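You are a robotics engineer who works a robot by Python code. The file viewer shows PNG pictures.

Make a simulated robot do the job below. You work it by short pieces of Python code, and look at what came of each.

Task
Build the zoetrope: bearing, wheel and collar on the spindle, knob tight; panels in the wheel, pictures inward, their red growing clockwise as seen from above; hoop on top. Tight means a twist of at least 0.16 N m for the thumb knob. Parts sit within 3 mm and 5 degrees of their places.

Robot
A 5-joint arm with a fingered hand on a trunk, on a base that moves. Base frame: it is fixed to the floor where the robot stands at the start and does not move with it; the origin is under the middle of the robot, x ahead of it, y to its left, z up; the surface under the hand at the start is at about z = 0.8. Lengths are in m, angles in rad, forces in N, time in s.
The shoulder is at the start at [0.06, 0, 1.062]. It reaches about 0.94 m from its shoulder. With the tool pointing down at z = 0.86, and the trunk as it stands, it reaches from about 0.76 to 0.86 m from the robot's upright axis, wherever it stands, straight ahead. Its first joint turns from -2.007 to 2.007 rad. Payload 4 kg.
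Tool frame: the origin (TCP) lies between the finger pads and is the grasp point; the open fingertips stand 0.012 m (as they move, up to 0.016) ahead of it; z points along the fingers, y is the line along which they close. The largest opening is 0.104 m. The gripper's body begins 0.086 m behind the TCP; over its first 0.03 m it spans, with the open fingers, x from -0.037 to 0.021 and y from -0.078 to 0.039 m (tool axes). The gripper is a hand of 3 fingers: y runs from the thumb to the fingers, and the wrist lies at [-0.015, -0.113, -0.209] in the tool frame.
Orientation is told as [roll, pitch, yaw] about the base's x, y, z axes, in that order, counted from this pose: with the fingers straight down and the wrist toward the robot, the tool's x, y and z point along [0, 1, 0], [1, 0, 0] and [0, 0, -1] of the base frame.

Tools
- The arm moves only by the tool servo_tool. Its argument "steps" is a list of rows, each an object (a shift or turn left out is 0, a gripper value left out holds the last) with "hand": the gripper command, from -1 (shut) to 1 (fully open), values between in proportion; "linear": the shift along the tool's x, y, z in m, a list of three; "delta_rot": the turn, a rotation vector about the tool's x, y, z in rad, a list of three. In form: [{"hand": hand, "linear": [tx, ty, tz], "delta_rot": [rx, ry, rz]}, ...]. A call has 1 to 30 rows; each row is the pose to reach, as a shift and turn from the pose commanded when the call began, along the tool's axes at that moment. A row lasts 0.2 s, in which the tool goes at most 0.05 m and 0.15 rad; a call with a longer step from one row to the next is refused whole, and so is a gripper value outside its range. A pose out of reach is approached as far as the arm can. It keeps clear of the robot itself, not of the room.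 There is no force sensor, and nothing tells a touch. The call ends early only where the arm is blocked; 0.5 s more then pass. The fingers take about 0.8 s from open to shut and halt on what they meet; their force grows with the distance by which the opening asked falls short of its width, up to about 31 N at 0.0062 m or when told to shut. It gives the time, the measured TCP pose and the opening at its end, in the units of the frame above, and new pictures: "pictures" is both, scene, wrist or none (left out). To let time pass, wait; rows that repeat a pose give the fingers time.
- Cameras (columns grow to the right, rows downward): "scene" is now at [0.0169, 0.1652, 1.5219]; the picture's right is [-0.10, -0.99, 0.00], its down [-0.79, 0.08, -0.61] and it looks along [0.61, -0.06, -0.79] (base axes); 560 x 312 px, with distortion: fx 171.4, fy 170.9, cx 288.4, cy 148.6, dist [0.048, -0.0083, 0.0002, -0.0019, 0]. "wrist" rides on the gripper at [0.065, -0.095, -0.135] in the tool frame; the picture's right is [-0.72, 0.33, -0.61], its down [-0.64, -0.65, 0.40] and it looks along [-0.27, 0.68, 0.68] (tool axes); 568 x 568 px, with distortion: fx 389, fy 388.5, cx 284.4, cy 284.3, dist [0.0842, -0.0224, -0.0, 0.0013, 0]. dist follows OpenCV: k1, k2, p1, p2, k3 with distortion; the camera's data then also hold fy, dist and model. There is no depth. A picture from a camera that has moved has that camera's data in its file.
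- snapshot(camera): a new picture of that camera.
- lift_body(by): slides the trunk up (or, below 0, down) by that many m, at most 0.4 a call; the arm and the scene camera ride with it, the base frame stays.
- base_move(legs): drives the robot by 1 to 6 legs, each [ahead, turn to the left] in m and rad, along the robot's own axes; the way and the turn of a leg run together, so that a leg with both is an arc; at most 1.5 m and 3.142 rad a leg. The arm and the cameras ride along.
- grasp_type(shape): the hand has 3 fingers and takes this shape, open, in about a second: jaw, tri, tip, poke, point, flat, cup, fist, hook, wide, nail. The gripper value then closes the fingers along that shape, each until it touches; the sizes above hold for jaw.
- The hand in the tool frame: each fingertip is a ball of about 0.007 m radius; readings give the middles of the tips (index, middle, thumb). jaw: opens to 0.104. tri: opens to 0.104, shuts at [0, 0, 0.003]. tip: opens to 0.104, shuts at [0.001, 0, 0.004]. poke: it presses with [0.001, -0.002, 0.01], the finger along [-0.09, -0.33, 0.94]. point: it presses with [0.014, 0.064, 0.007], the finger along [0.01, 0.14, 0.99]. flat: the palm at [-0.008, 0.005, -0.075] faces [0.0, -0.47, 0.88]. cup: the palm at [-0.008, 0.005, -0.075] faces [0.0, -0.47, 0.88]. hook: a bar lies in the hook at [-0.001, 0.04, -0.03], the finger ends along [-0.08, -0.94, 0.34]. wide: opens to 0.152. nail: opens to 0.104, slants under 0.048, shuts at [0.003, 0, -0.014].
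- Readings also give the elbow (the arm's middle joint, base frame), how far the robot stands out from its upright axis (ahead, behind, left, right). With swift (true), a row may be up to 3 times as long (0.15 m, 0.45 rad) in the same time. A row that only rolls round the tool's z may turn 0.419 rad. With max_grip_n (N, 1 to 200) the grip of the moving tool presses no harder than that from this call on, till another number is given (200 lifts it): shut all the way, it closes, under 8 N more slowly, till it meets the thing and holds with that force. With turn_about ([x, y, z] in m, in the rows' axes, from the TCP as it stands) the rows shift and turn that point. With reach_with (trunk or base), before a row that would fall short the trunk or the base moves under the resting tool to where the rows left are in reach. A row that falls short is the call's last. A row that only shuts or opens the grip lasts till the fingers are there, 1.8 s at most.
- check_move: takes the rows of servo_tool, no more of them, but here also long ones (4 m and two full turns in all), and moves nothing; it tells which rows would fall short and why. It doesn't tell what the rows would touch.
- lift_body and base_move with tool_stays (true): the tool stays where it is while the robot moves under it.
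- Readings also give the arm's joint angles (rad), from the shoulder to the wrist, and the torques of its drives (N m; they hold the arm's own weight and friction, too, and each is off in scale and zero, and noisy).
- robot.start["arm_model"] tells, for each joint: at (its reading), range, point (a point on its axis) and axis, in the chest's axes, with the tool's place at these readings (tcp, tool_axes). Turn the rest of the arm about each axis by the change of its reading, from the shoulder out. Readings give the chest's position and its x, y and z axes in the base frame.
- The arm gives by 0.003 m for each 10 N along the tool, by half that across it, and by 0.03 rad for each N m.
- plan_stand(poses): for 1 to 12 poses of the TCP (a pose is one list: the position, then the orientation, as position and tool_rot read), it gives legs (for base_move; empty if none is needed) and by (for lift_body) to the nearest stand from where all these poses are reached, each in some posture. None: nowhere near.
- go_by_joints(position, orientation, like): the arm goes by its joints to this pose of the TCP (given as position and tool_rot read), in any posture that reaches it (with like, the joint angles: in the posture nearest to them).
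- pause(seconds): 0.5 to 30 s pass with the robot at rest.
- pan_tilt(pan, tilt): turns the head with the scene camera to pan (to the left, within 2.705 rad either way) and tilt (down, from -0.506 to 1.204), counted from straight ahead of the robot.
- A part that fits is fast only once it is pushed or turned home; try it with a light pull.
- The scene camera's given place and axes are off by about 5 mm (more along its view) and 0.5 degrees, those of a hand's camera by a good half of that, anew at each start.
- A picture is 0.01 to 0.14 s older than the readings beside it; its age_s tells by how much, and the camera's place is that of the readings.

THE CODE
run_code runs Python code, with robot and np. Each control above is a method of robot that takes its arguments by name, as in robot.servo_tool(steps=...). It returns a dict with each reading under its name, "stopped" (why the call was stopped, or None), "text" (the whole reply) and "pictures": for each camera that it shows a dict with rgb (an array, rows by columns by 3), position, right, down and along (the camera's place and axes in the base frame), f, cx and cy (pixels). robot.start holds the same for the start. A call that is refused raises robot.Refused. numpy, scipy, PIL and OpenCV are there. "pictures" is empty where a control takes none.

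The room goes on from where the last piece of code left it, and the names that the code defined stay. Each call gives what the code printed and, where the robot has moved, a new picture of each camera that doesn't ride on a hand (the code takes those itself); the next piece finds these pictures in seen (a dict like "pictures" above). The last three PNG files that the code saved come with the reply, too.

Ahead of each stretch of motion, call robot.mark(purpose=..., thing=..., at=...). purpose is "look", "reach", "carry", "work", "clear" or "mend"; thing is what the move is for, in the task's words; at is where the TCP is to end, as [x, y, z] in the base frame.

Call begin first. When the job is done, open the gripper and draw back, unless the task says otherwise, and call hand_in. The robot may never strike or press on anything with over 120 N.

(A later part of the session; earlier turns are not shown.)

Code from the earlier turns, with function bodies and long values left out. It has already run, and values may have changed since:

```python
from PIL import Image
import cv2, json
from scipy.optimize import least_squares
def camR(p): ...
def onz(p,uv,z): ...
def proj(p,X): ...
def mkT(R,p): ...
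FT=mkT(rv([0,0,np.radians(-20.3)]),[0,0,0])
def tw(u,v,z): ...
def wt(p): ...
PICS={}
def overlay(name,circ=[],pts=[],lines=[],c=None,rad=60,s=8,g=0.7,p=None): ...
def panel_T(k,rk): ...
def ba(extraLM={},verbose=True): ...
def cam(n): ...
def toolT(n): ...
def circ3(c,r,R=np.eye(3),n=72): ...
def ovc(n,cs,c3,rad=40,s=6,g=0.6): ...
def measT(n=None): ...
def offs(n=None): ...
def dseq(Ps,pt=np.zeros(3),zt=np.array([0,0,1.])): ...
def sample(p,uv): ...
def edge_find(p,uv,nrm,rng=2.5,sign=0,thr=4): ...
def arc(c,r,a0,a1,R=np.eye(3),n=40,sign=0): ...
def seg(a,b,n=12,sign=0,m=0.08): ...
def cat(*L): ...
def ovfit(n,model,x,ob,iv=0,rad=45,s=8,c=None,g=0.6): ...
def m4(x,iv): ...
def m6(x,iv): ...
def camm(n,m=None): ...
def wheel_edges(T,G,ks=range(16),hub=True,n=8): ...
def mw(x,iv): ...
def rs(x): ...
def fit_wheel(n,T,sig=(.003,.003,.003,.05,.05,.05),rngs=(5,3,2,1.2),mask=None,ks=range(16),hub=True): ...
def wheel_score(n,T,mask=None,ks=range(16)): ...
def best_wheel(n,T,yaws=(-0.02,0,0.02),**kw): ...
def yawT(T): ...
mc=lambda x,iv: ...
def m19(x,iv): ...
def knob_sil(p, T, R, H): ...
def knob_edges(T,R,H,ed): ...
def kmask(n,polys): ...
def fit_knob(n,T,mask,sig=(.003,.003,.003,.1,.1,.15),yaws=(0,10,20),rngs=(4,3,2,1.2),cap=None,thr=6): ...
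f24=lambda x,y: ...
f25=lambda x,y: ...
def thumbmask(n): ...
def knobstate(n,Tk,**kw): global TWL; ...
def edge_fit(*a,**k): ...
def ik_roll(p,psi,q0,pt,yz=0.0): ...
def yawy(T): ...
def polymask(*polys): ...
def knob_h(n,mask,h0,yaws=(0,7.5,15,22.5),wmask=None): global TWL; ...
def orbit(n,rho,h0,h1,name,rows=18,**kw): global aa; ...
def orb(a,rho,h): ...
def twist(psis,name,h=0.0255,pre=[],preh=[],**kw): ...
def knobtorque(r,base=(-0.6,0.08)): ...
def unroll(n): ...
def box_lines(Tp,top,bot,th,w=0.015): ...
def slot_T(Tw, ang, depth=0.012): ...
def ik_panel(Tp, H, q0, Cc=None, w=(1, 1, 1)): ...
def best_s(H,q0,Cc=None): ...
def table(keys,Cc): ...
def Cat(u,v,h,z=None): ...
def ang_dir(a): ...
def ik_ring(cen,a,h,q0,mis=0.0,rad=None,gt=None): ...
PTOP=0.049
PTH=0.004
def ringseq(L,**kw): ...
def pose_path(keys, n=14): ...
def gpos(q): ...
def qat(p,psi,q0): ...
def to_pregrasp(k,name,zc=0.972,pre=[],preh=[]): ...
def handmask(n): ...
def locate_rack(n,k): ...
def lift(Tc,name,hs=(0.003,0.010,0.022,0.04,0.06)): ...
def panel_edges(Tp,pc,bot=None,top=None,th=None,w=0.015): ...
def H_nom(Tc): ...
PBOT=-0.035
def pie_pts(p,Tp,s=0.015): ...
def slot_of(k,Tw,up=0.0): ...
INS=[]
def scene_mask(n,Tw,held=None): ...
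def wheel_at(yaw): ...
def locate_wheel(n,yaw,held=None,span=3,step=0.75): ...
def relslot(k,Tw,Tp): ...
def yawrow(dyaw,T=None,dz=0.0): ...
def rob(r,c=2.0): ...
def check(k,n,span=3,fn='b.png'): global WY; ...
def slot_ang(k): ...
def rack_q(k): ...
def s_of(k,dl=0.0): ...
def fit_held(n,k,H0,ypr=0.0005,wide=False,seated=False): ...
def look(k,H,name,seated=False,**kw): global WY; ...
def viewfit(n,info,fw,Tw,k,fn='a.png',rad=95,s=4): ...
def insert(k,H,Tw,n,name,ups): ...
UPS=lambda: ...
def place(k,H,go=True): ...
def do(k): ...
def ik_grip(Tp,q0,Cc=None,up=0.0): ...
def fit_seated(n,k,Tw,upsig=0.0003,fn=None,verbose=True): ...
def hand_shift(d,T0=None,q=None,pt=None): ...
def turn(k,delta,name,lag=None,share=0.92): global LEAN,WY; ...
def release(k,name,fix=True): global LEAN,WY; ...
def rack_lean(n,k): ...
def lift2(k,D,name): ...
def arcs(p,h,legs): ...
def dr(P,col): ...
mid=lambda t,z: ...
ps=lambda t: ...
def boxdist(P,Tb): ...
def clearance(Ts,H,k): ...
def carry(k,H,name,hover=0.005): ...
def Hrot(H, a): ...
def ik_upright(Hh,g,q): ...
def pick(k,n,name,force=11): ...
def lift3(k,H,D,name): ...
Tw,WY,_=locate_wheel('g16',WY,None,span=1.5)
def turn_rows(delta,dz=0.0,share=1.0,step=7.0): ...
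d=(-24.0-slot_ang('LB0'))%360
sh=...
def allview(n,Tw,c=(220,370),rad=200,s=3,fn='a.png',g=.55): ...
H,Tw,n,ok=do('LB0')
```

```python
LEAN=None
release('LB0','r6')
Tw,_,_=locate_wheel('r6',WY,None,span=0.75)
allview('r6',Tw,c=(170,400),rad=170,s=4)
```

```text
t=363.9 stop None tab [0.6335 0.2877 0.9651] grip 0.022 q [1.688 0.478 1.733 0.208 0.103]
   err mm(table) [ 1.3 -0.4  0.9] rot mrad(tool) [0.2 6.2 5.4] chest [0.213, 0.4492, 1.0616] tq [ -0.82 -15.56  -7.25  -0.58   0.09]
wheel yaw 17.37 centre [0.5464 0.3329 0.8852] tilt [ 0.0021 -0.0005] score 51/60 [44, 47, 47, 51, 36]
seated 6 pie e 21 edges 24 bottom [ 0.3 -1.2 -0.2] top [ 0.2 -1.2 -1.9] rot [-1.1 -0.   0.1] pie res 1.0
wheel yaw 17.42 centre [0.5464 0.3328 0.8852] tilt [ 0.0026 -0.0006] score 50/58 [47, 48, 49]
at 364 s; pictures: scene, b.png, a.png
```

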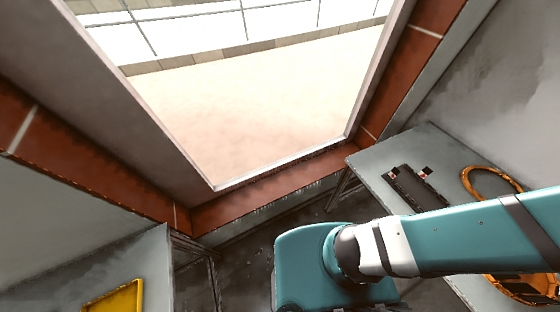

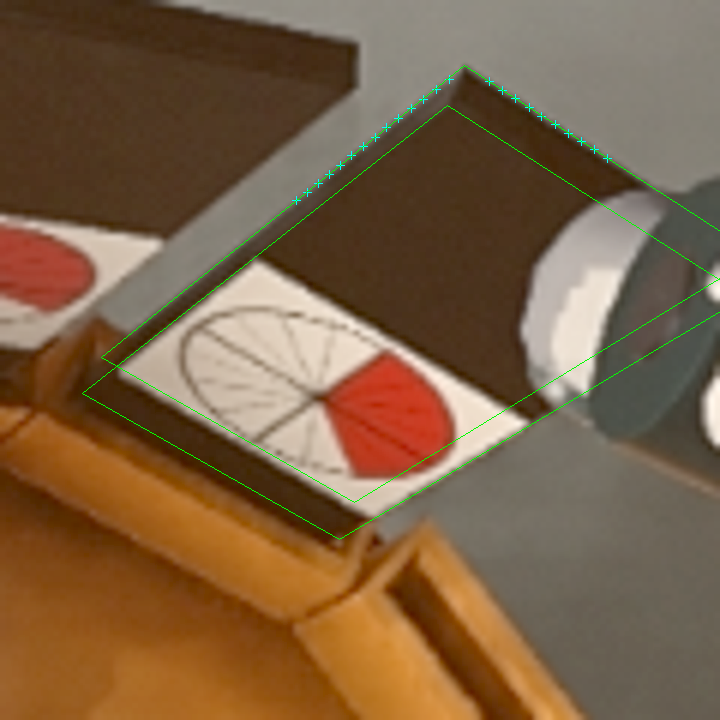

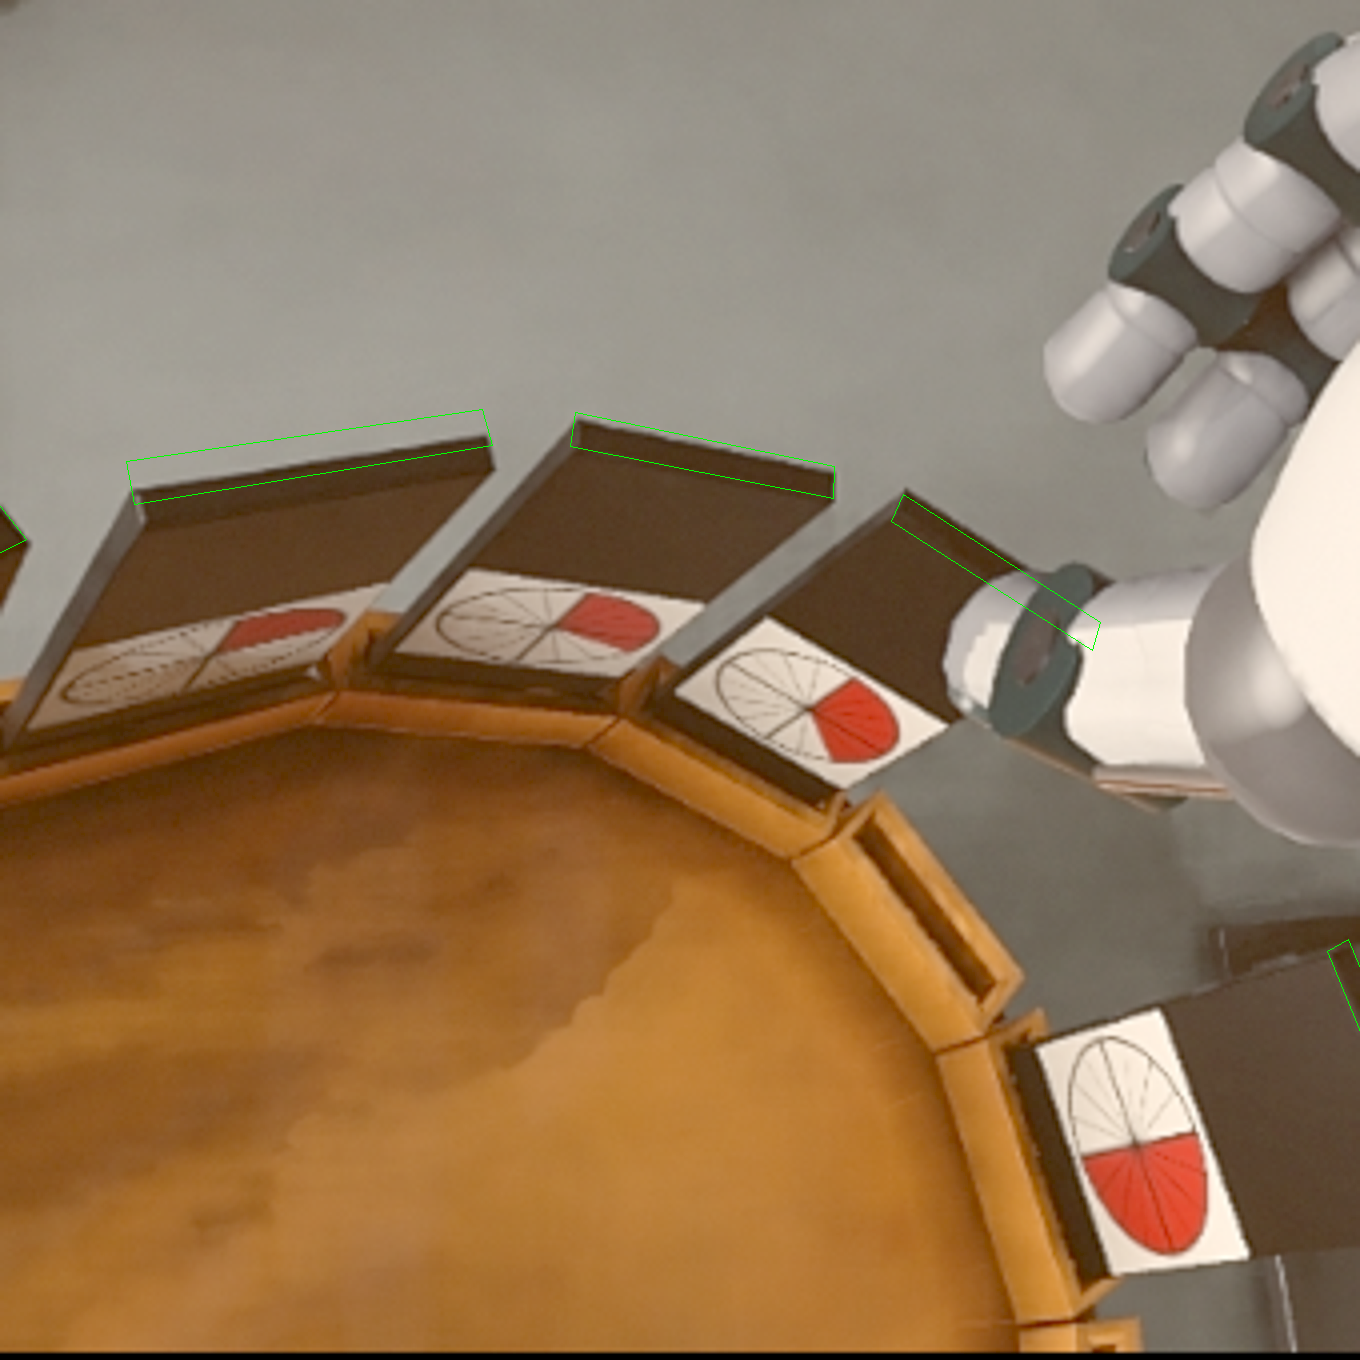

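```python
hc=tw(0.86,0.505,0.806)
good=[]
for n in PICS:
    if not isinstance(PICS[n],dict) or PICS[n].get('rgb') is None or PICS[n]['rgb'].shape[0]!=568: continue
    try: p=cam(n)
    except Exception as e: continue
    P=hc+0.11*np.c_[np.cos(np.arange(24)*np.pi/12),np.sin(np.arange(24)*np.pi/12),np.zeros(24)]
    cc=(P-p['position'])@camR(p)
    if (cc[:,2]<0.05).any(): continue
    uv=proj(p,P);ins=((uv>3)&(uv<565)).all(1)&(np.hypot(cc[:,0],cc[:,1])/cc[:,2]<1.2)
    if ins.sum()>8:
        m=handmask(n);vis=m[uv[ins,1].astype(int),uv[ins,0].astype(int)].sum()
        good.append((n,int(vis),np.round(wt(np.array(p['position'])),2).tolist()))
print(good)
```

```text
[('w0', 24, [0.53, 0.27, 1.15]), ('w2', 0, [0.24, 0.36, 1.13]), ('w3', 24, [0.39, 0.33, 1.1]), ('w6', 24, [0.45, 0.35, 1.08]), ('w7', 22, [0.43, 0.36, 1.05]), ('w7b', 22, [0.43, 0.36, 1.05]), ('w8', 24, [0.43, 0.36, 0.99]), ('w12', 21, [0.43, 0.36, 1.07]), ('w13', 21, [0.43, 0.36, 1.05]), ('w14', 22, [0.43, 0.36, 1.01]), ('w15', 22, [0.43, 0.36, 1.01]), ('w16', 21, [0.44, 0.36, 1.07]), ('w17', 11, [0.72, 0.36, 0.98]), ('w18', 9, [0.73, 0.36, 0.95]), ('w19', 24, [0.44, 0.35, 1.07]), ('w20', 22, [0.43, 0.36, 1.05]), ('w21', 24, [0.43, 0.36, 1.03]), ('w22', 21, [0.43, 0.36, 1.07]), ('w25', 24, [0.44, 0.35, 1.07]), ('w26', 24, [0.44, 0.36, 1.05]), ('w27', 24, [0.44, 0.35, 1.05]), ('w28', 24, [0.44, 0.36, 1.05]), ('w29', 24, [0.45, 0.35, 1.06]), ('w30', 24, [0.43, 0.34, 1.1]), ('w31', 16, [0.41, 0.32, 1.07]), ('w32', 16, [0.4, 0.32, 1.07]), ('w33', 16, [0.4, 0.32, 1.07]), ('w34', 16, [0.39, 0.31, 1.07]), ('w35', 16, [0.39, 0.32, 1.07]), ('w36', 17, [0.39, 0.32, 1.07]), ('w37', 17, [0.4, 0.32, 1.06]), ('w38', 16, [0.4, 0.32, 1.06]), ('w39', 16, [0.4, 0.32, 1.06]), ('w40', 15, [0.42, 0.35, 1.03]), ('w41', 23, [0.43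, 0.36, 1.05]), ('w42', 24, [0.44, 0.36, 1.06]), ('w43', 24, [0.45, 0.36, 1.06]), ('w44', 15, [0.42, 0.35, 1.03]), ('w45', 24, [0.43, 0.36, 1.05]), ('w46', 24, [0.44, 0.36, 1.05]), ('w47', 24, [0.44, 0.36, 1.09]), ('w48', 21, [0.53, 0.39, 1.04]), ('w49', 22, [0.53, 0.39, 1.01]), ('w50', 17, [0.51, 0.4, 1.0]), ('w51', 16, [0.52, 0.4, 1.03]), ('p5c', 17, [0.51, 0.39, 1.08]), ('p5d', 16, [0.51, 0.39, 1.06]), ('p5e', 16, [0.51, 0.39, 1.06]), ('p5f', 24, [0.54, 0.37, 1.08]), ('p5h', 24, [0.53, 0.37, 1.07]), ('p5i', 24, [0.54, 0.37, 1.1]), ('p3c', 11, [0.47, 0.4, 1.06]), ('p3c2', 11, [0.46, 0.4, 1.05]), ('p3d', 11, [0.46, 0.4, 1.04]), ('p3f', 17, [0.54, 0.34, 1.08]), ('p3i', 18, [0.54, 0.34, 1.11]), ('p1c', 15, [0.49, 0.4, 1.07]), ('p1c2', 15, [0.49, 0.4, 1.07]), ('p1d', 14, [0.49, 0.4, 1.05]), ('p1i', 15, [0.49, 0.4, 1.08]), ('p16c', 8, [0.45, 0.39, 1.05]), ('p16d', 9, [0.45, 0.39, 1.03]), ('t16', 19, [0.54, 0.34, 1.08]), ('r16', 19, [0.54, 0.34, 1.11]), ('p14c', 14, [0.49, 0.4, 1.07]), ('p14d', 14, [0.49, 0.4, 1.05]), ('t14', 16, [0.54, 0.33, 1.08]), ('r14', 16, [0.54, 0.33, 1.11]), ('r14b', 16, [0.54, 0.33, 1.11]), ('r14c', 16, [0.54, 0.33, 1.11]), ('r14d', 16, [0.54, 0.33, 1.11]), ('p12c', 15, [0.51, 0.4, 1.08]), ('p12d', 15, [0.5, 0.4, 1.06]), ('t12', 21, [0.54, 0.35, 1.08]), ('r12', 22, [0.54, 0.35, 1.11]), ('p10c', 13, [0.48, 0.4, 1.07]), ('p10d', 12, [0.48, 0.4, 1.05]), ('t10', 23, [0.54, 0.36, 1.08]), ('r10', 24, [0.54, 0.36, 1.1]), ('p8c', 12, [0.47, 0.4, 1.06]), ('p8d', 11, [0.47, 0.39, 1.04]), ('r8', 13, [0.47, 0.39, 1.07]), ('w62', 15, [0.37, 0.62, 1.12]), ('p11a', 15, [0.37, 0.62, 1.04]), ('p11bg', 15, [0.37, 0.62, 1.01]), ('p11b', 15, [0.37, 0.62, 1.07]), ('t11', 15, [0.52, 0.45, 1.03]), ('r11', 16, [0.52, 0.45, 1.06]), ('p13a', 7, [0.37, 0.7, 1.05]), ('p13bg',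 8, [0.37, 0.7, 1.02]), ('p13b', 5, [0.37, 0.71, 1.08]), ('p13e', 5, [0.37, 0.71, 1.08]), ('p13f', 6, [0.4, 0.71, 1.07]), ('p13h', 6, [0.4, 0.71, 1.07]), ('t13', 17, [0.51, 0.46, 1.02]), ('r13', 17, [0.51, 0.45, 1.04]), ('p15a', 9, [0.49, 0.66, 1.05]), ('p15bg', 9, [0.49, 0.67, 1.02]), ('p15b', 8, [0.5, 0.67, 1.08]), ('t16b', 16, [0.53, 0.46, 1.04]), ('r16b', 17, [0.53, 0.46, 1.07]), ('p2a', 11, [0.37, 0.66, 1.05]), ('p2bg', 13, [0.38, 0.66, 1.02]), ('p2b', 11, [0.38, 0.66, 1.08]), ('t2', 12, [0.54, 0.44, 1.04]), ('r2', 12, [0.54, 0.44, 1.07]), ('p4a', 0, [0.49, 0.75, 1.05]), ('p4bg', 0, [0.5, 0.75, 1.03]), ('p4b', 0, [0.5, 0.76, 1.09]), ('t4', 17, [0.5, 0.47, 1.01]), ('r4', 19, [0.5, 0.47, 1.04]), ('p6a', 12, [0.49, 0.62, 1.04]), ('p6bg', 13, [0.5, 0.62, 1.02]), ('p6b', 14, [0.5, 0.62, 1.08])]
at 364 s; pictures: none, as the robot has not moved
```

```python
def big(n,c,rad,s,g=0.6):
    im=cam(n)['rgb'];x0,y0=int(c[0]-rad[0]),int(c[1]-rad[1]);x0=max(0,min(x0,568-2*rad[0]));y0=max(0,min(y0,568-2*rad[1]))
    sub=im[y0:y0+2*rad[1],x0:x0+2*rad[0]]
    return cv2.resize((255*(sub/255.)**g).astype(np.uint8),None,fx=s,fy=s,interpolation=cv2.INTER_CUBIC)
for n,fn in (('w18','a.png'),('t10','b.png'),('w8','c.png')):
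    p=cam(n);c=proj(p,hc);print(n,c)
    Image.fromarray(big(n,c,(160,130),5)).save(fn)
```

```text
w18 [26.0668  3.1473]
t10 [138.3424 177.0249]
w8 [338.2932 108.0173]
at 364 s; pictures: a.png, b.png, c.png
```

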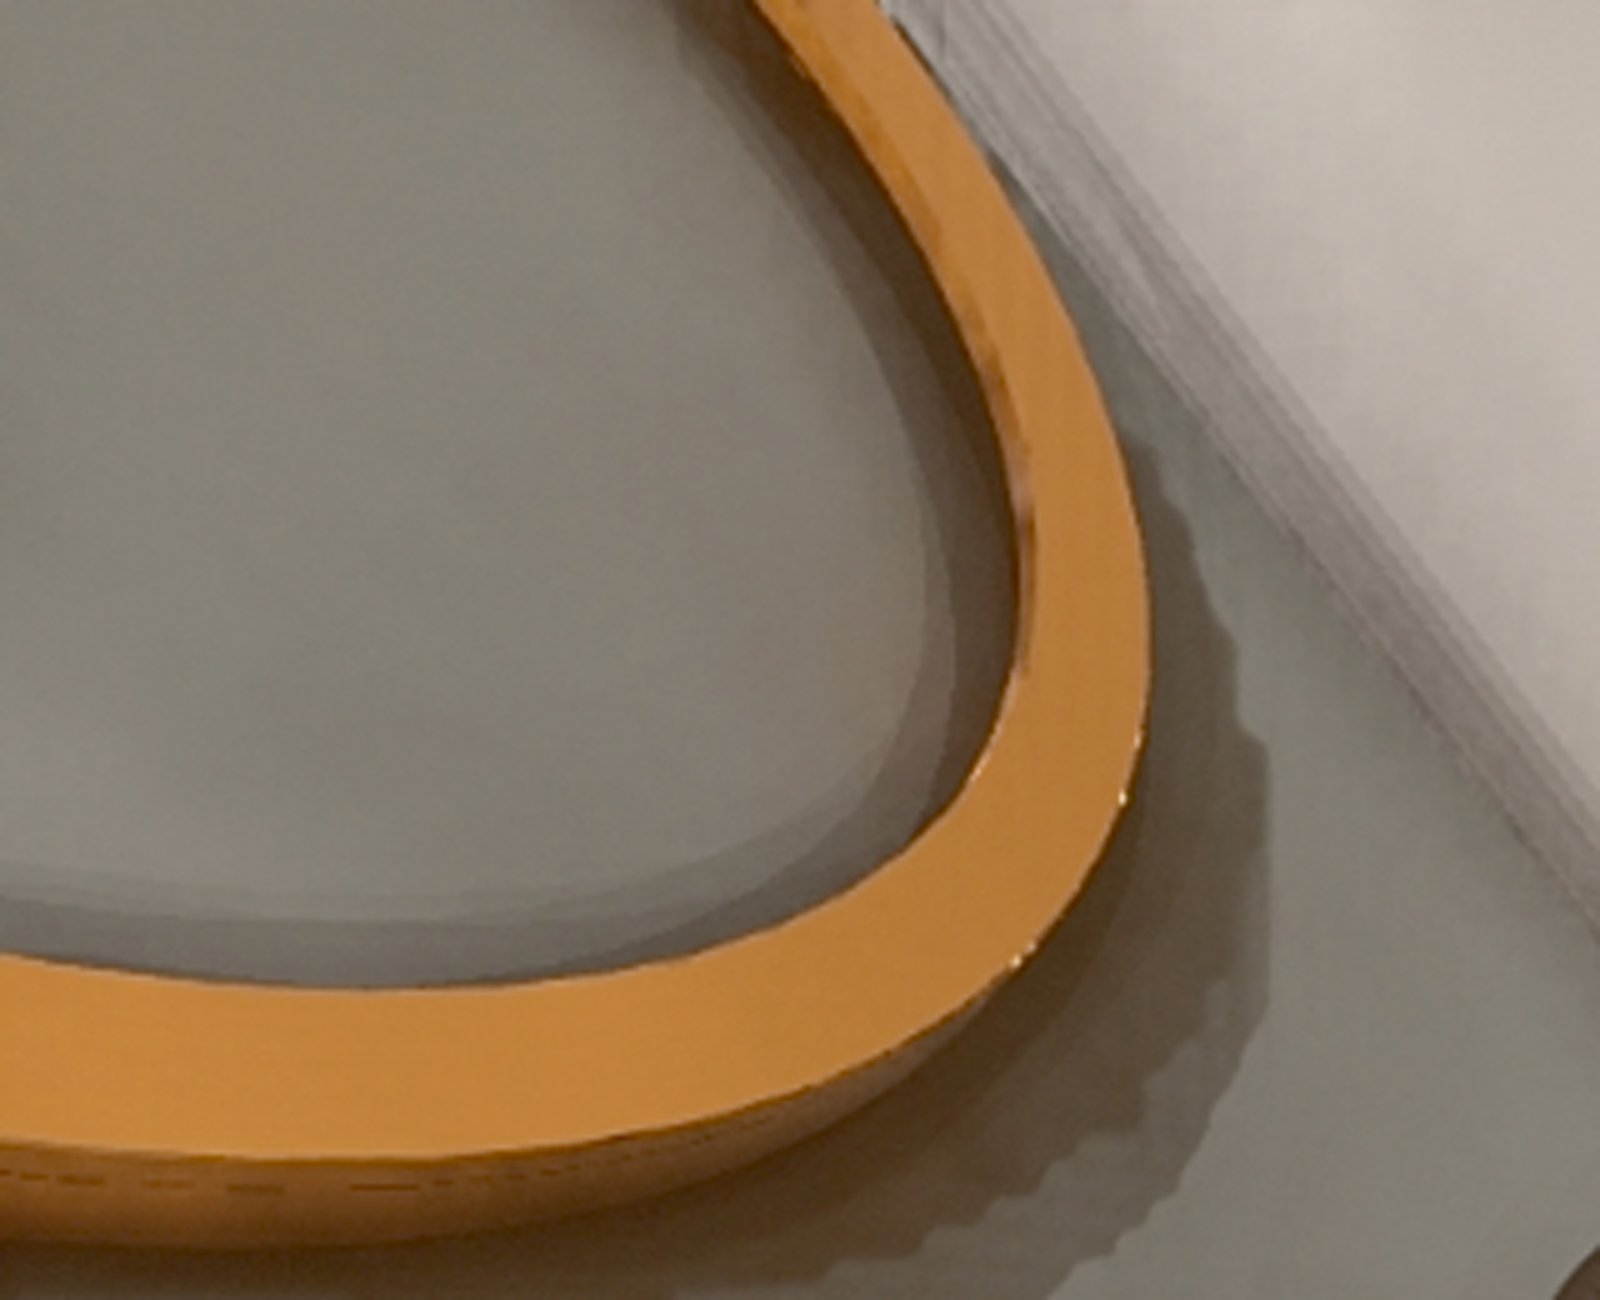

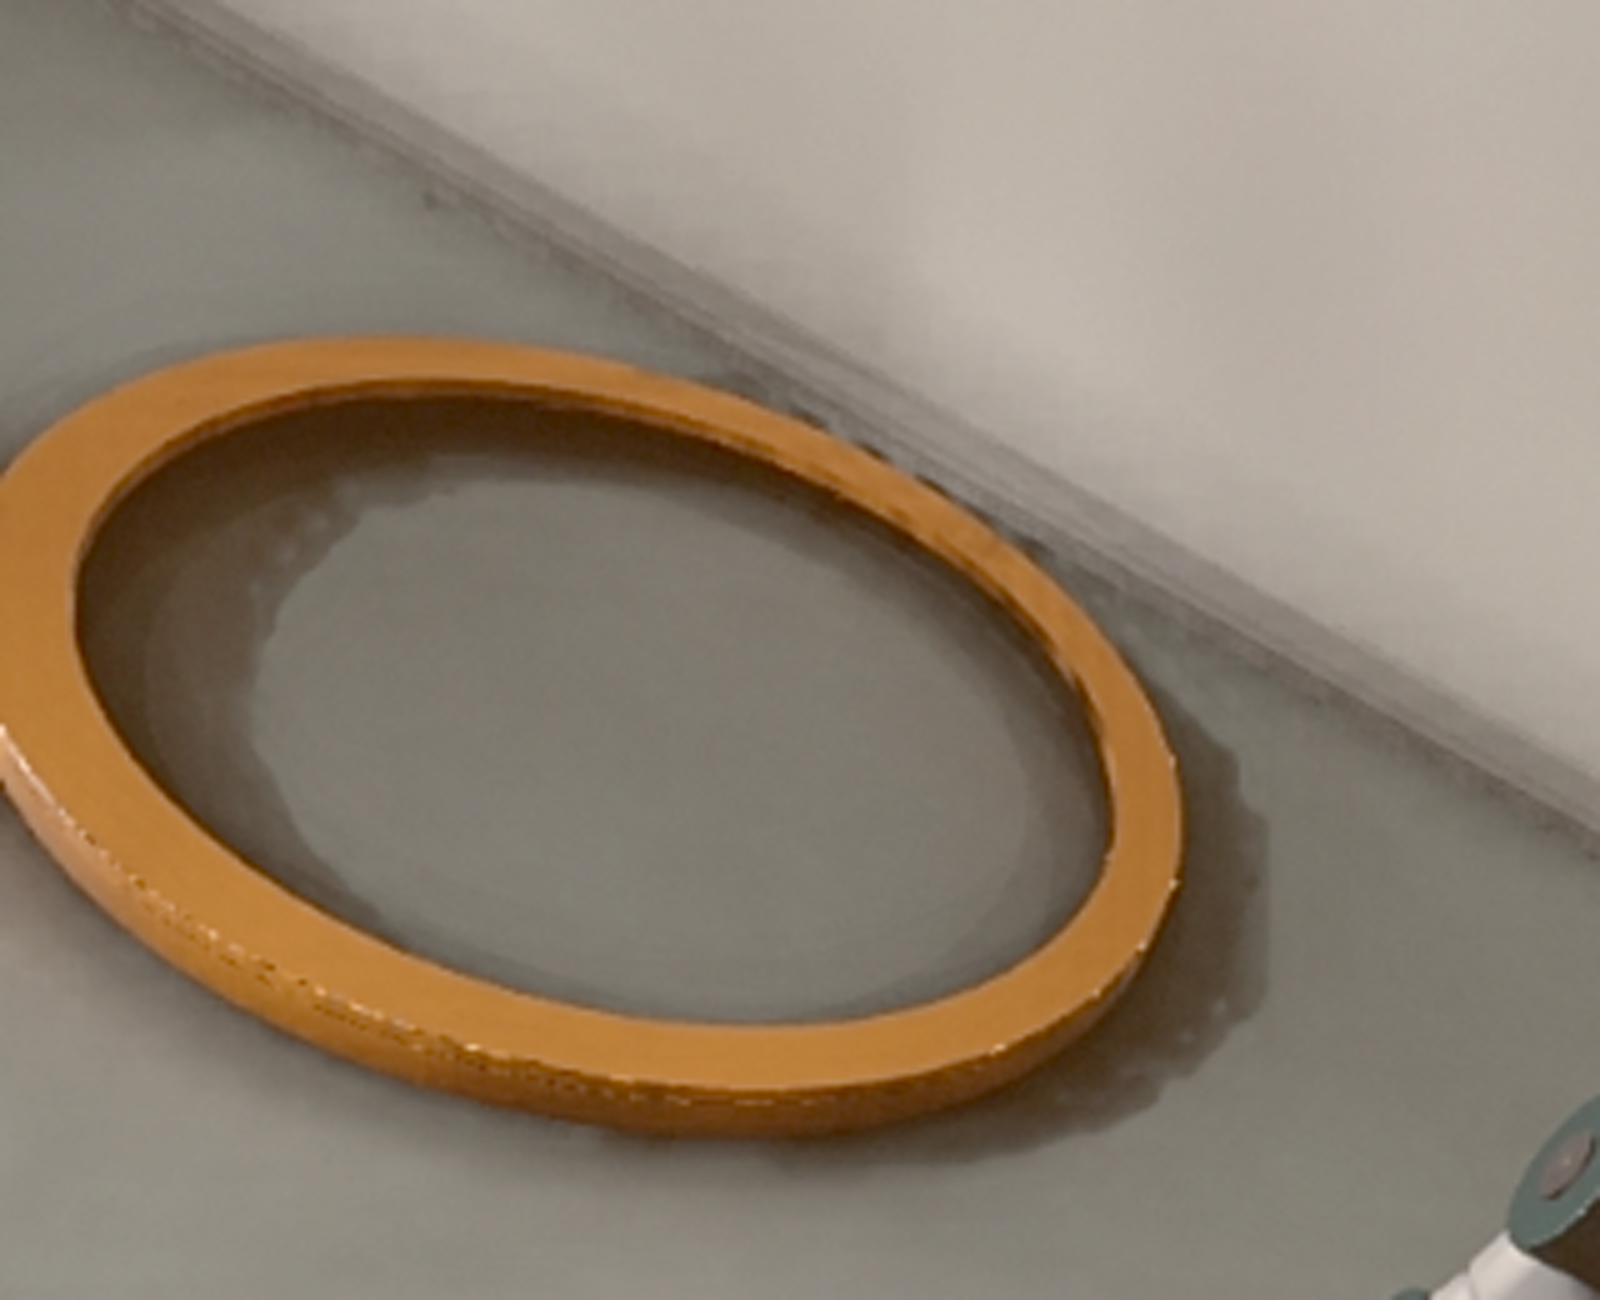

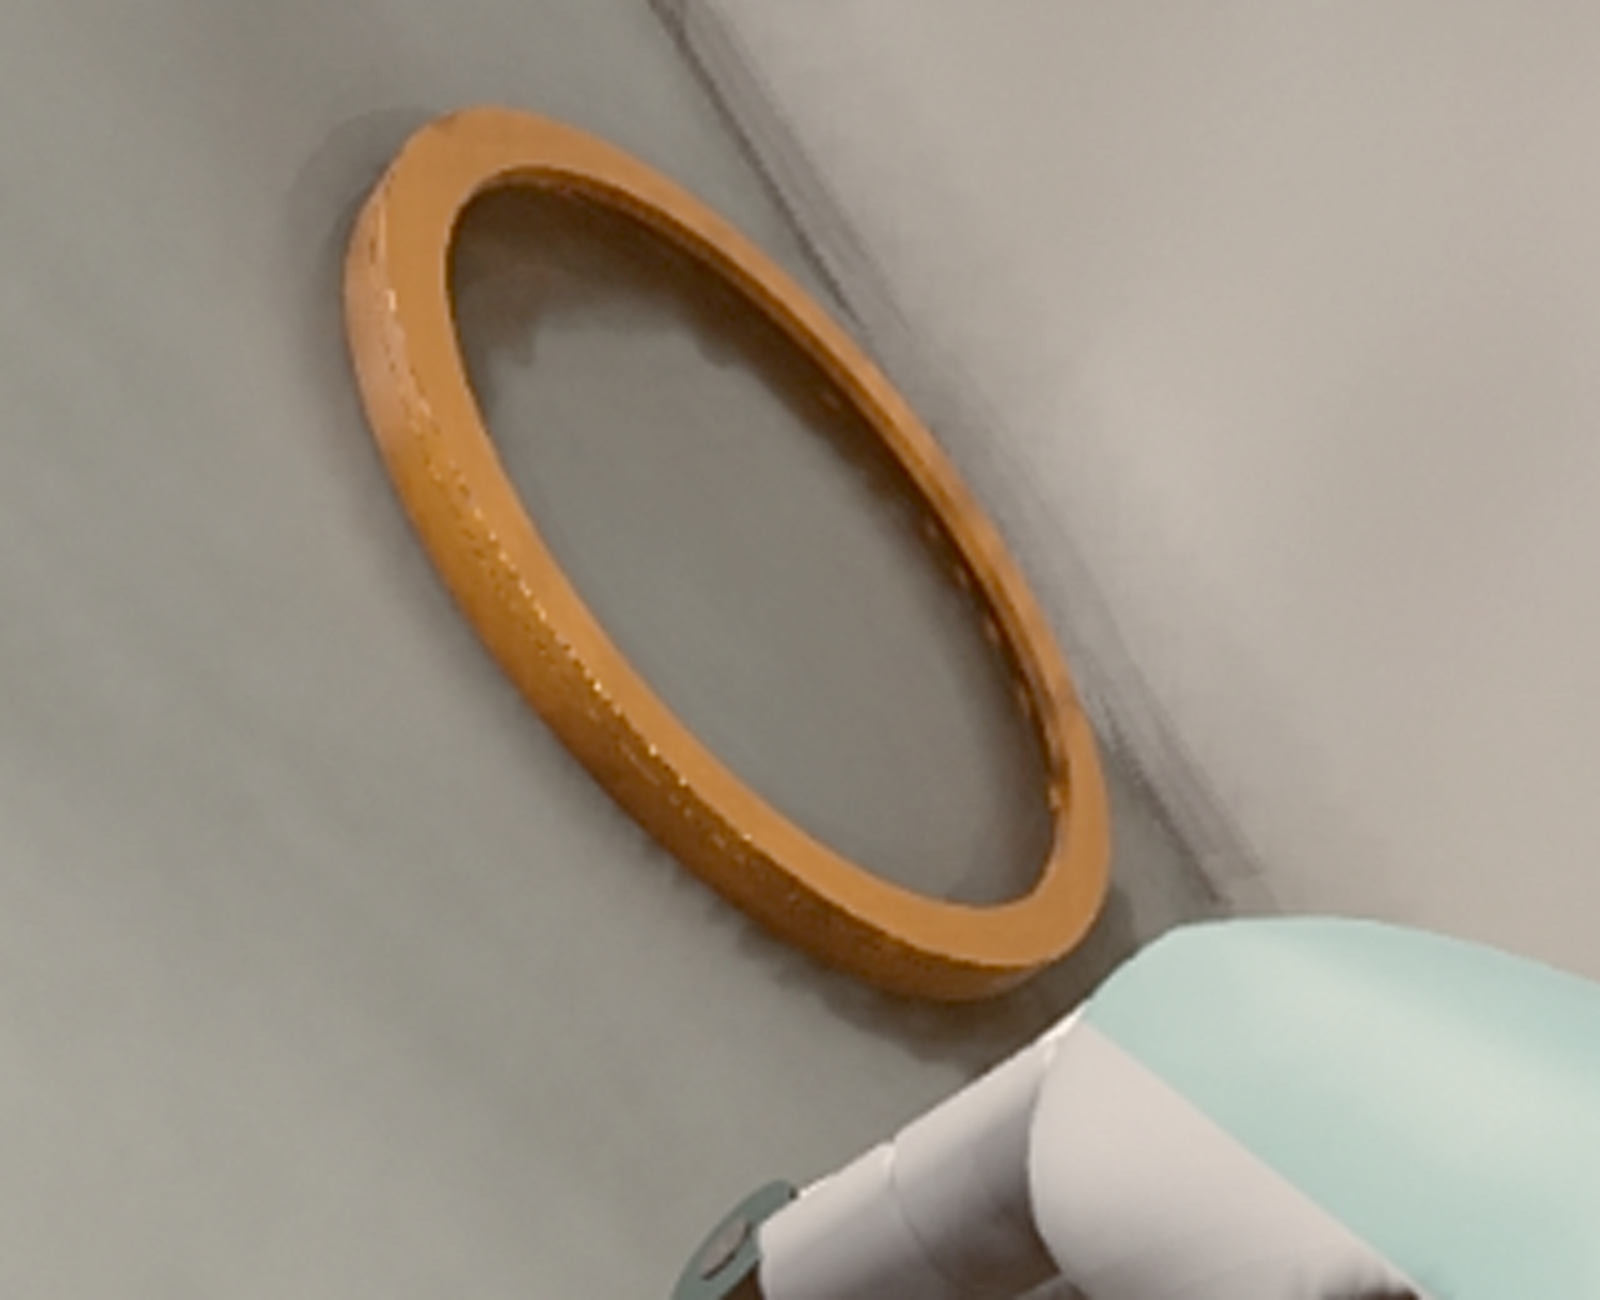

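```python
def hoop_edges(Th,G,pc,n=36,parts=(0,1,2,3)):
    Ro,Ri,h,t=G;R=Th[:3,:3];c=Th[:3,3];l=(pc-c)@R;a=np.degrees(np.arctan2(l[1],l[0]));dd=np.hypot(l[0],l[1])
    ao=np.degrees(np.arccos(min(1,0.109/dd)));ai=np.degrees(np.arccos(min(1,0.091/dd)))
    E=[arc(c,Ro,a+ao+4,a+360-ao-4,R,2*n),arc(c,Ri,a-ai+4,a+ai-4,R,n),arc(c-h*R[:,2],Ro,a-ao+10,a+ao-10,R,n),arc(c-t*R[:,2],Ri,a+ai+25,a+360-ai-25,R,n)]
    return cat(*[E[i] for i in parts])
names=['w0','w3','w8','t10','r10','w49','w18','w17','p5f','w62','p11bg','p6b','r4']
views=[camm(n,handmask(n)) for n in names]
def model(x,iv):
    Th=mkT(FT[:3,:3],tw(x[0],x[1],x[2])+x[7+3*iv:10+3*iv])
    return hoop_edges(Th,x[3:7],np.array(views[iv]['position']))
# first guess from one view
p=cam('t10');P=onz(p,np.array([[750/5,1088/5+47],[1183/5,830/5+47],[400/5,338/5+47],[100/5,850/5+47]]),0.813);P=np.array([wt(a) for a in P])
s=least_squares(lambda y:np.hypot(P[:,0]-y[0],P[:,1]-y[1])-y[2],[0.86,0.5,0.11]);print(s.x,s.fun)
x0=np.r_[s.x[0],s.x[1],0.813,s.x[2],s.x[2]-0.018,0.014,0.004,np.zeros(3*len(names))]
sig=np.r_[[.005]*7,[0.0008]*(3*len(names))]
x,ob=edge_fit(views,model,x0,sig,rngs=(4,3,2,1.2),thr=6)
print(np.round(x[:7],4));print(np.round(x[7:].reshape(-1,3)*1e3,1))
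Image.fromarray(ovfit('t10',model,x,ob,iv=3,rad=130,s=5)).save('a.png');Image.fromarray(ovfit('w8',model,x,ob,iv=2,rad=100,s=7,g=.35)).save('b.png')
```

```text
[0.8404 0.5004 0.1053] [-0.0004  0.0002 -0.0002  0.0003]
[0.8417 0.5009 0.8122 0.1056 0.0915 0.0126 0.0039]
[[-0.5  0.2  0.1]
 [ 0.2 -0.5 -1.3]
 [ 0.1  0.1 -0.4]
 [-0.8  1.1  0.7]
 [-0.8 -0.7  0.2]
 [-0.1 -1.  -0.8]
 [ 2.1 -0.6  0.4]
 [ 2.   0.9  1.2]
 [-0.9  0.8  0.4]
 [ 1.2  0.9 -0.7]
 [ 1.8 -0.7 -0.1]
 [-0.5  0.8 -1.4]
 [ 0.2 -0.9  1. ]]
at 364 s; pictures: a.png, b.png
```

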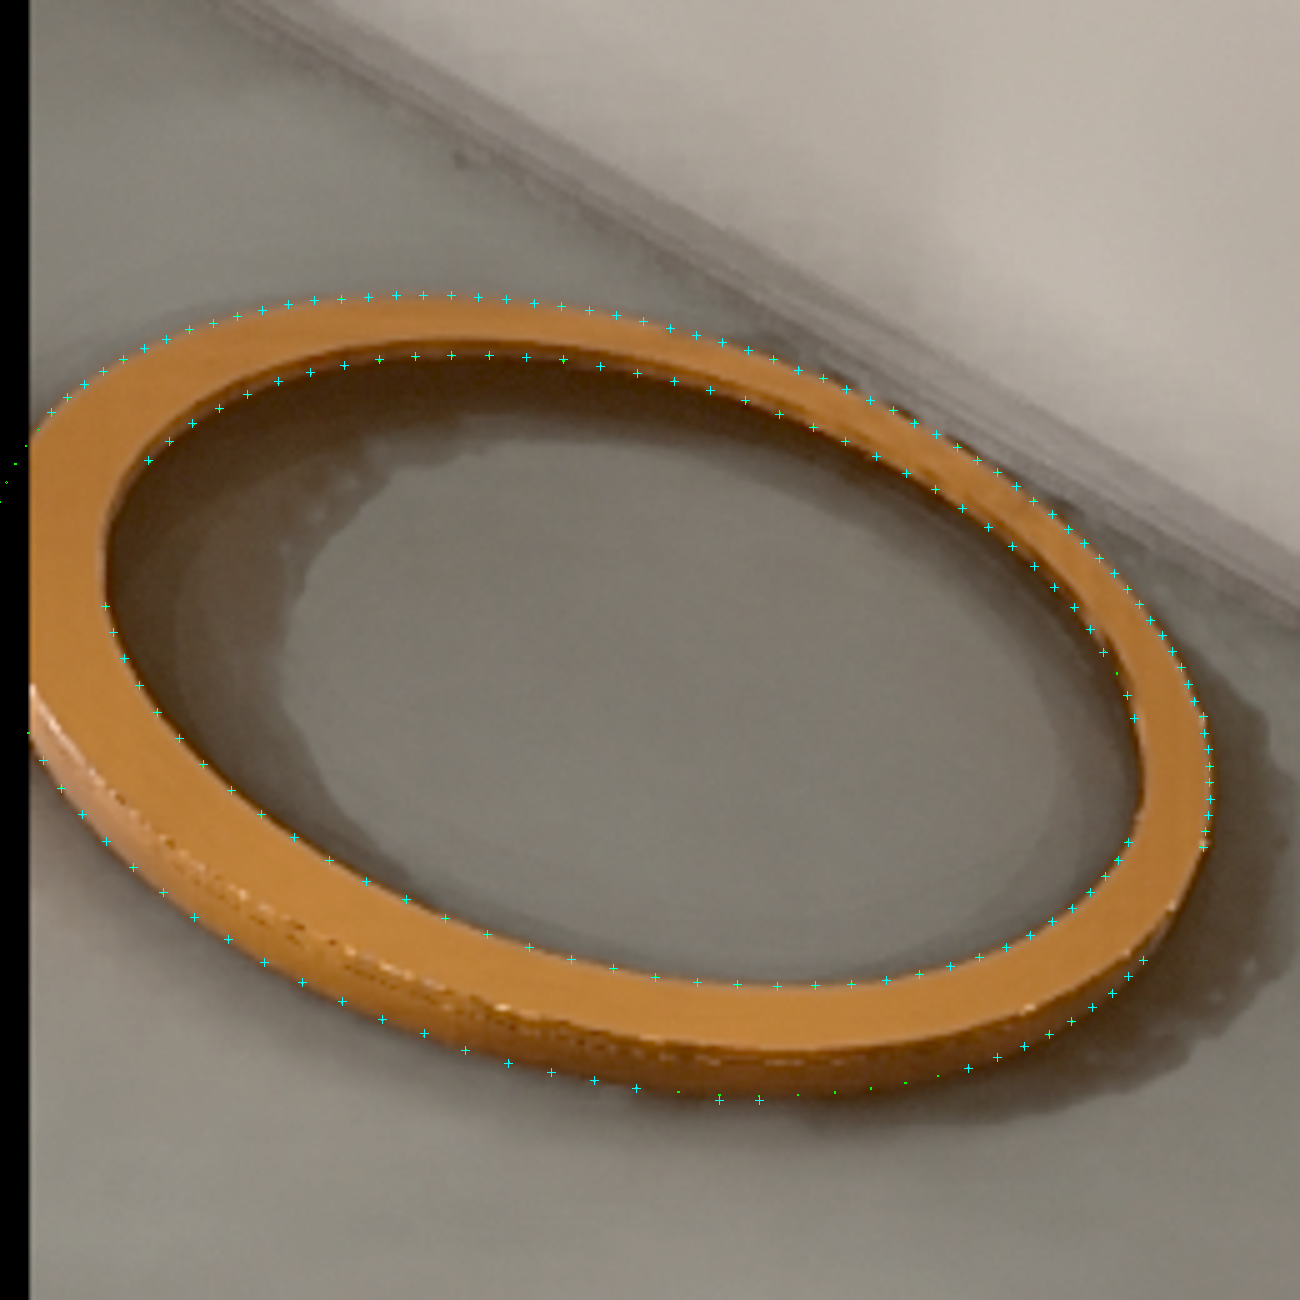

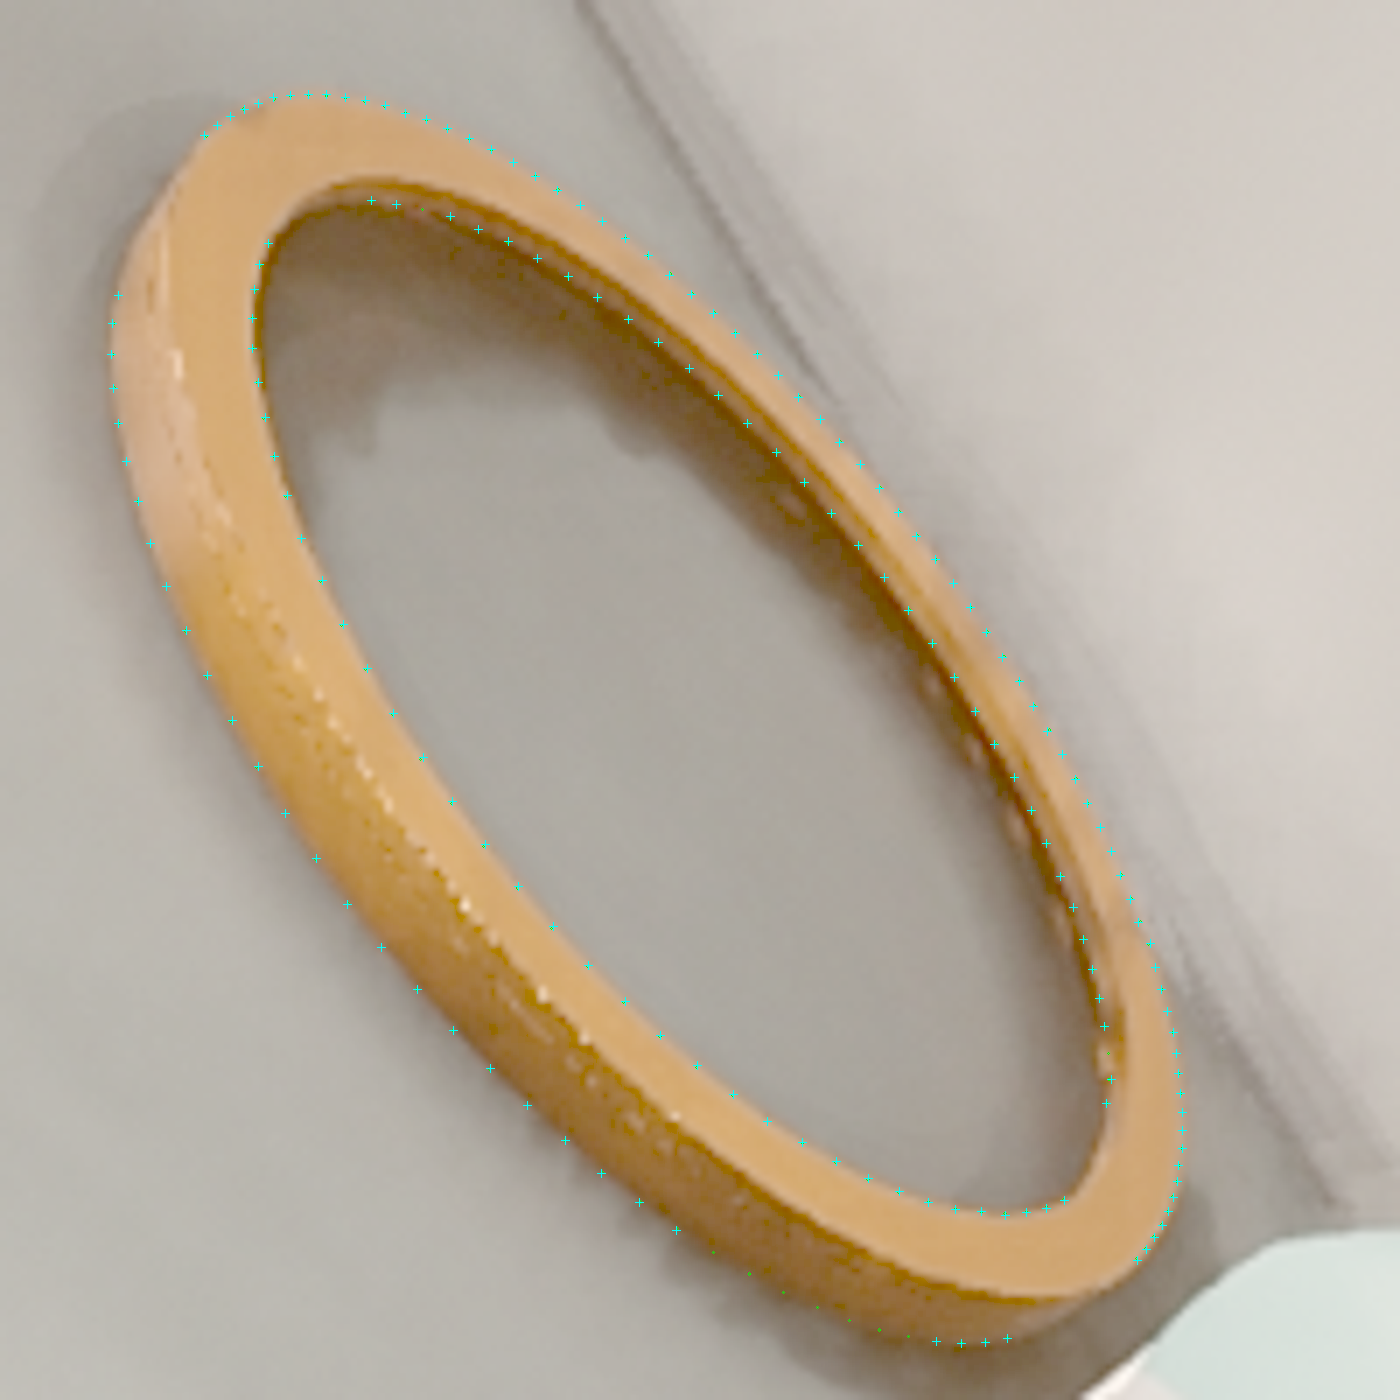

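```python
HOOP=mkT(FT[:3,:3],tw(*x[:3]));HG=x[3:7].copy()
H,Tw,n,ok=do('LF3')
```

```text
t=367.0 stop None tab [0.4717 0.7177 0.9106] grip 0.022 q [ 0.901  0.162  2.428 -0.138  0.396]
   err mm(table) [ 3.4 -0.2  2.8] rot mrad(tool) [-5.4  1.8  0.9] chest [0.213, 0.4493, 1.0616] tq [-0.75 -9.57 -5.34 -0.57  0.13]
rack fit [('LF3', 12)] shift mm [ 0.6 -0.1  1.4  0.   0.   0. ] res [ 0. -0.]
slot -50.1 ideal -48.4 yaw bias -1.5
off [0.0028 0.0007 0.0017]
t=369.8 stop None tab [0.4711 0.7173 0.8824] grip 0.0 q [ 0.902  0.246  2.445 -0.246  0.428]
   err mm(table) [ 3.4 -0.1  2.1] rot mrad(tool) [-5.2  3.8  0. ] chest [0.2131, 0.4493, 1.0616] tq [-0.54 -9.89 -4.15 -0.35 -0.01]
[[0.0061, 0.0027, 0.0042], [-0.0116, 0.0052, 0.0035], [0.0, -0.0102, 0.0021]]
held LF3 pie e 13 edges 24 med 0.36 grip pt [-3.6 -1.7  3.9] yp -2.0 rot [ 1.6  2.3 14.5] bottom [-21.6   0.6  73.6] scale [0.001 0.003]
in rack: shift [ 2.8 -0.9  1.7] rot [ 2.2  0.4 -0.9]
t=371.3 stop None tab [0.4704 0.7189 0.9421] grip 0.0 q [ 0.901  0.073  2.412 -0.042  0.428]
   err mm(table) [0.4 1.1 1.8] rot mrad(tool) [-4.9  4.4 -0.9] chest [0.2131, 0.4493, 1.0616] tq [-0.62 -8.17 -6.71 -0.66  0.14]
[[0.005, 0.0022, 0.0038], [-0.0106, 0.0066, 0.0026], [0.0, -0.0102, 0.0021]]
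held LF3 pie e 14 edges 49 med 0.37 grip pt [-4.4 -1.2  4.6] yp -1.9 rot [-0.9  7.5 14.4] bottom [-22.4  -1.1  74.3] scale [0.008 0.007]
planned rot err [-0.3  3.  -4. ] best s -39.9 slot at -50.1
clearance (np.float64(0.009802424690217618), 8, 14) (np.float64(0.003611413531417745), 8, 18) 19
t=375.5 stop None tab [0.6078 0.2564 0.9551] grip 0.0 q [1.773 0.469 1.791 0.183 0.52 ]
   err mm(table) [0.2 0.9 0.9] rot mrad(tool) [-0.7  2.8  3.4] chest [0.213, 0.4493, 1.0616] tq [  0.24 -16.06  -6.81  -0.69   0.04]
held LF3 pie e 14 edges 21 med 0.06 grip pt [-2.3 -2.7  5.8] yp -2.2 rot [-1.4  5.5 14.5] bottom [-20.3  -3.5  75.5] scale [-0.003 -0.006]
wheel yaw 17.34 centre [0.5465 0.3337 0.885 ] tilt [0.0006 0.0003] score 51/69 [37, 45, 50, 46, 40]
panel rel seat: bottom (along, up, inward) mm [-2.6 17.5  2.5] top [ 3.6 17.3  0.8] rot deg [-1.1  0.9 -4.3]
rot err [-0.3  2.4 -3.1] off [0.0005 0.0008 0.0011]
t=376.1 stop None tab [0.6087 0.2534 0.9537] grip 0.0 q [1.775 0.473 1.794 0.166 0.494]
   err mm(table) [ 1.3 -0.   0.9] rot mrad(tool) [0.5 4.  6.4] chest [0.2131, 0.4491, 1.0616] tq [ -0.11 -15.6   -6.62  -0.79   0.09]
held LF3 pie e 15 edges 23 med 0.06 grip pt [-2.3 -2.7  5.7] yp -2.2 rot [-1.5  6.2 14.3] bottom [-20.1  -3.6  75.5] scale [-0.001 -0.004]
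wheel yaw 17.44 centre [0.5456 0.3328 0.8839] tilt [-0.0008  0.0008] score 56/70 [35, 56, 50, 49, 33]
panel rel seat: bottom (along, up, inward) mm [-0.4 15.7 -0. ] top [ 4.8 15.6 -0.6] rot deg [-0.3  2.6 -3.5]
rot err [-0.3  2.7 -3.5] off [-0.      0.0002 -0.0001]
t=377.5 stop None tab [0.6075 0.2526 0.9379] grip 0.0 q [1.775 0.499 1.806 0.127 0.496]
   err mm(table) [ 0.6 -0.3  0.9] rot mrad(tool) [0.8 1.1 3.6] chest [0.213, 0.4493, 1.0616] tq [ -0.4  -15.14  -5.81  -0.53   0.01]
held LF3 pie e 16 edges 22 med 0.07 grip pt [-2.5 -2.7  5.6] yp -2.2 rot [-1.   3.7 14.8] bottom [-20.9  -3.3  75.2] scale [ 0.001 -0.006]
wheel yaw 16.78 centre [0.547  0.3336 0.8838] tilt [ 0.0011 -0.0013] score 54/71 [36, 53, 49, 47, 38]
panel rel seat: bottom (along, up, inward) mm [-0.3  0.6  0.3] top [4.5 0.5 0. ] rot deg [-0.2  0.7 -3.3]
SEATED
at 378 s; pictures: scene, c.png, a.png
```

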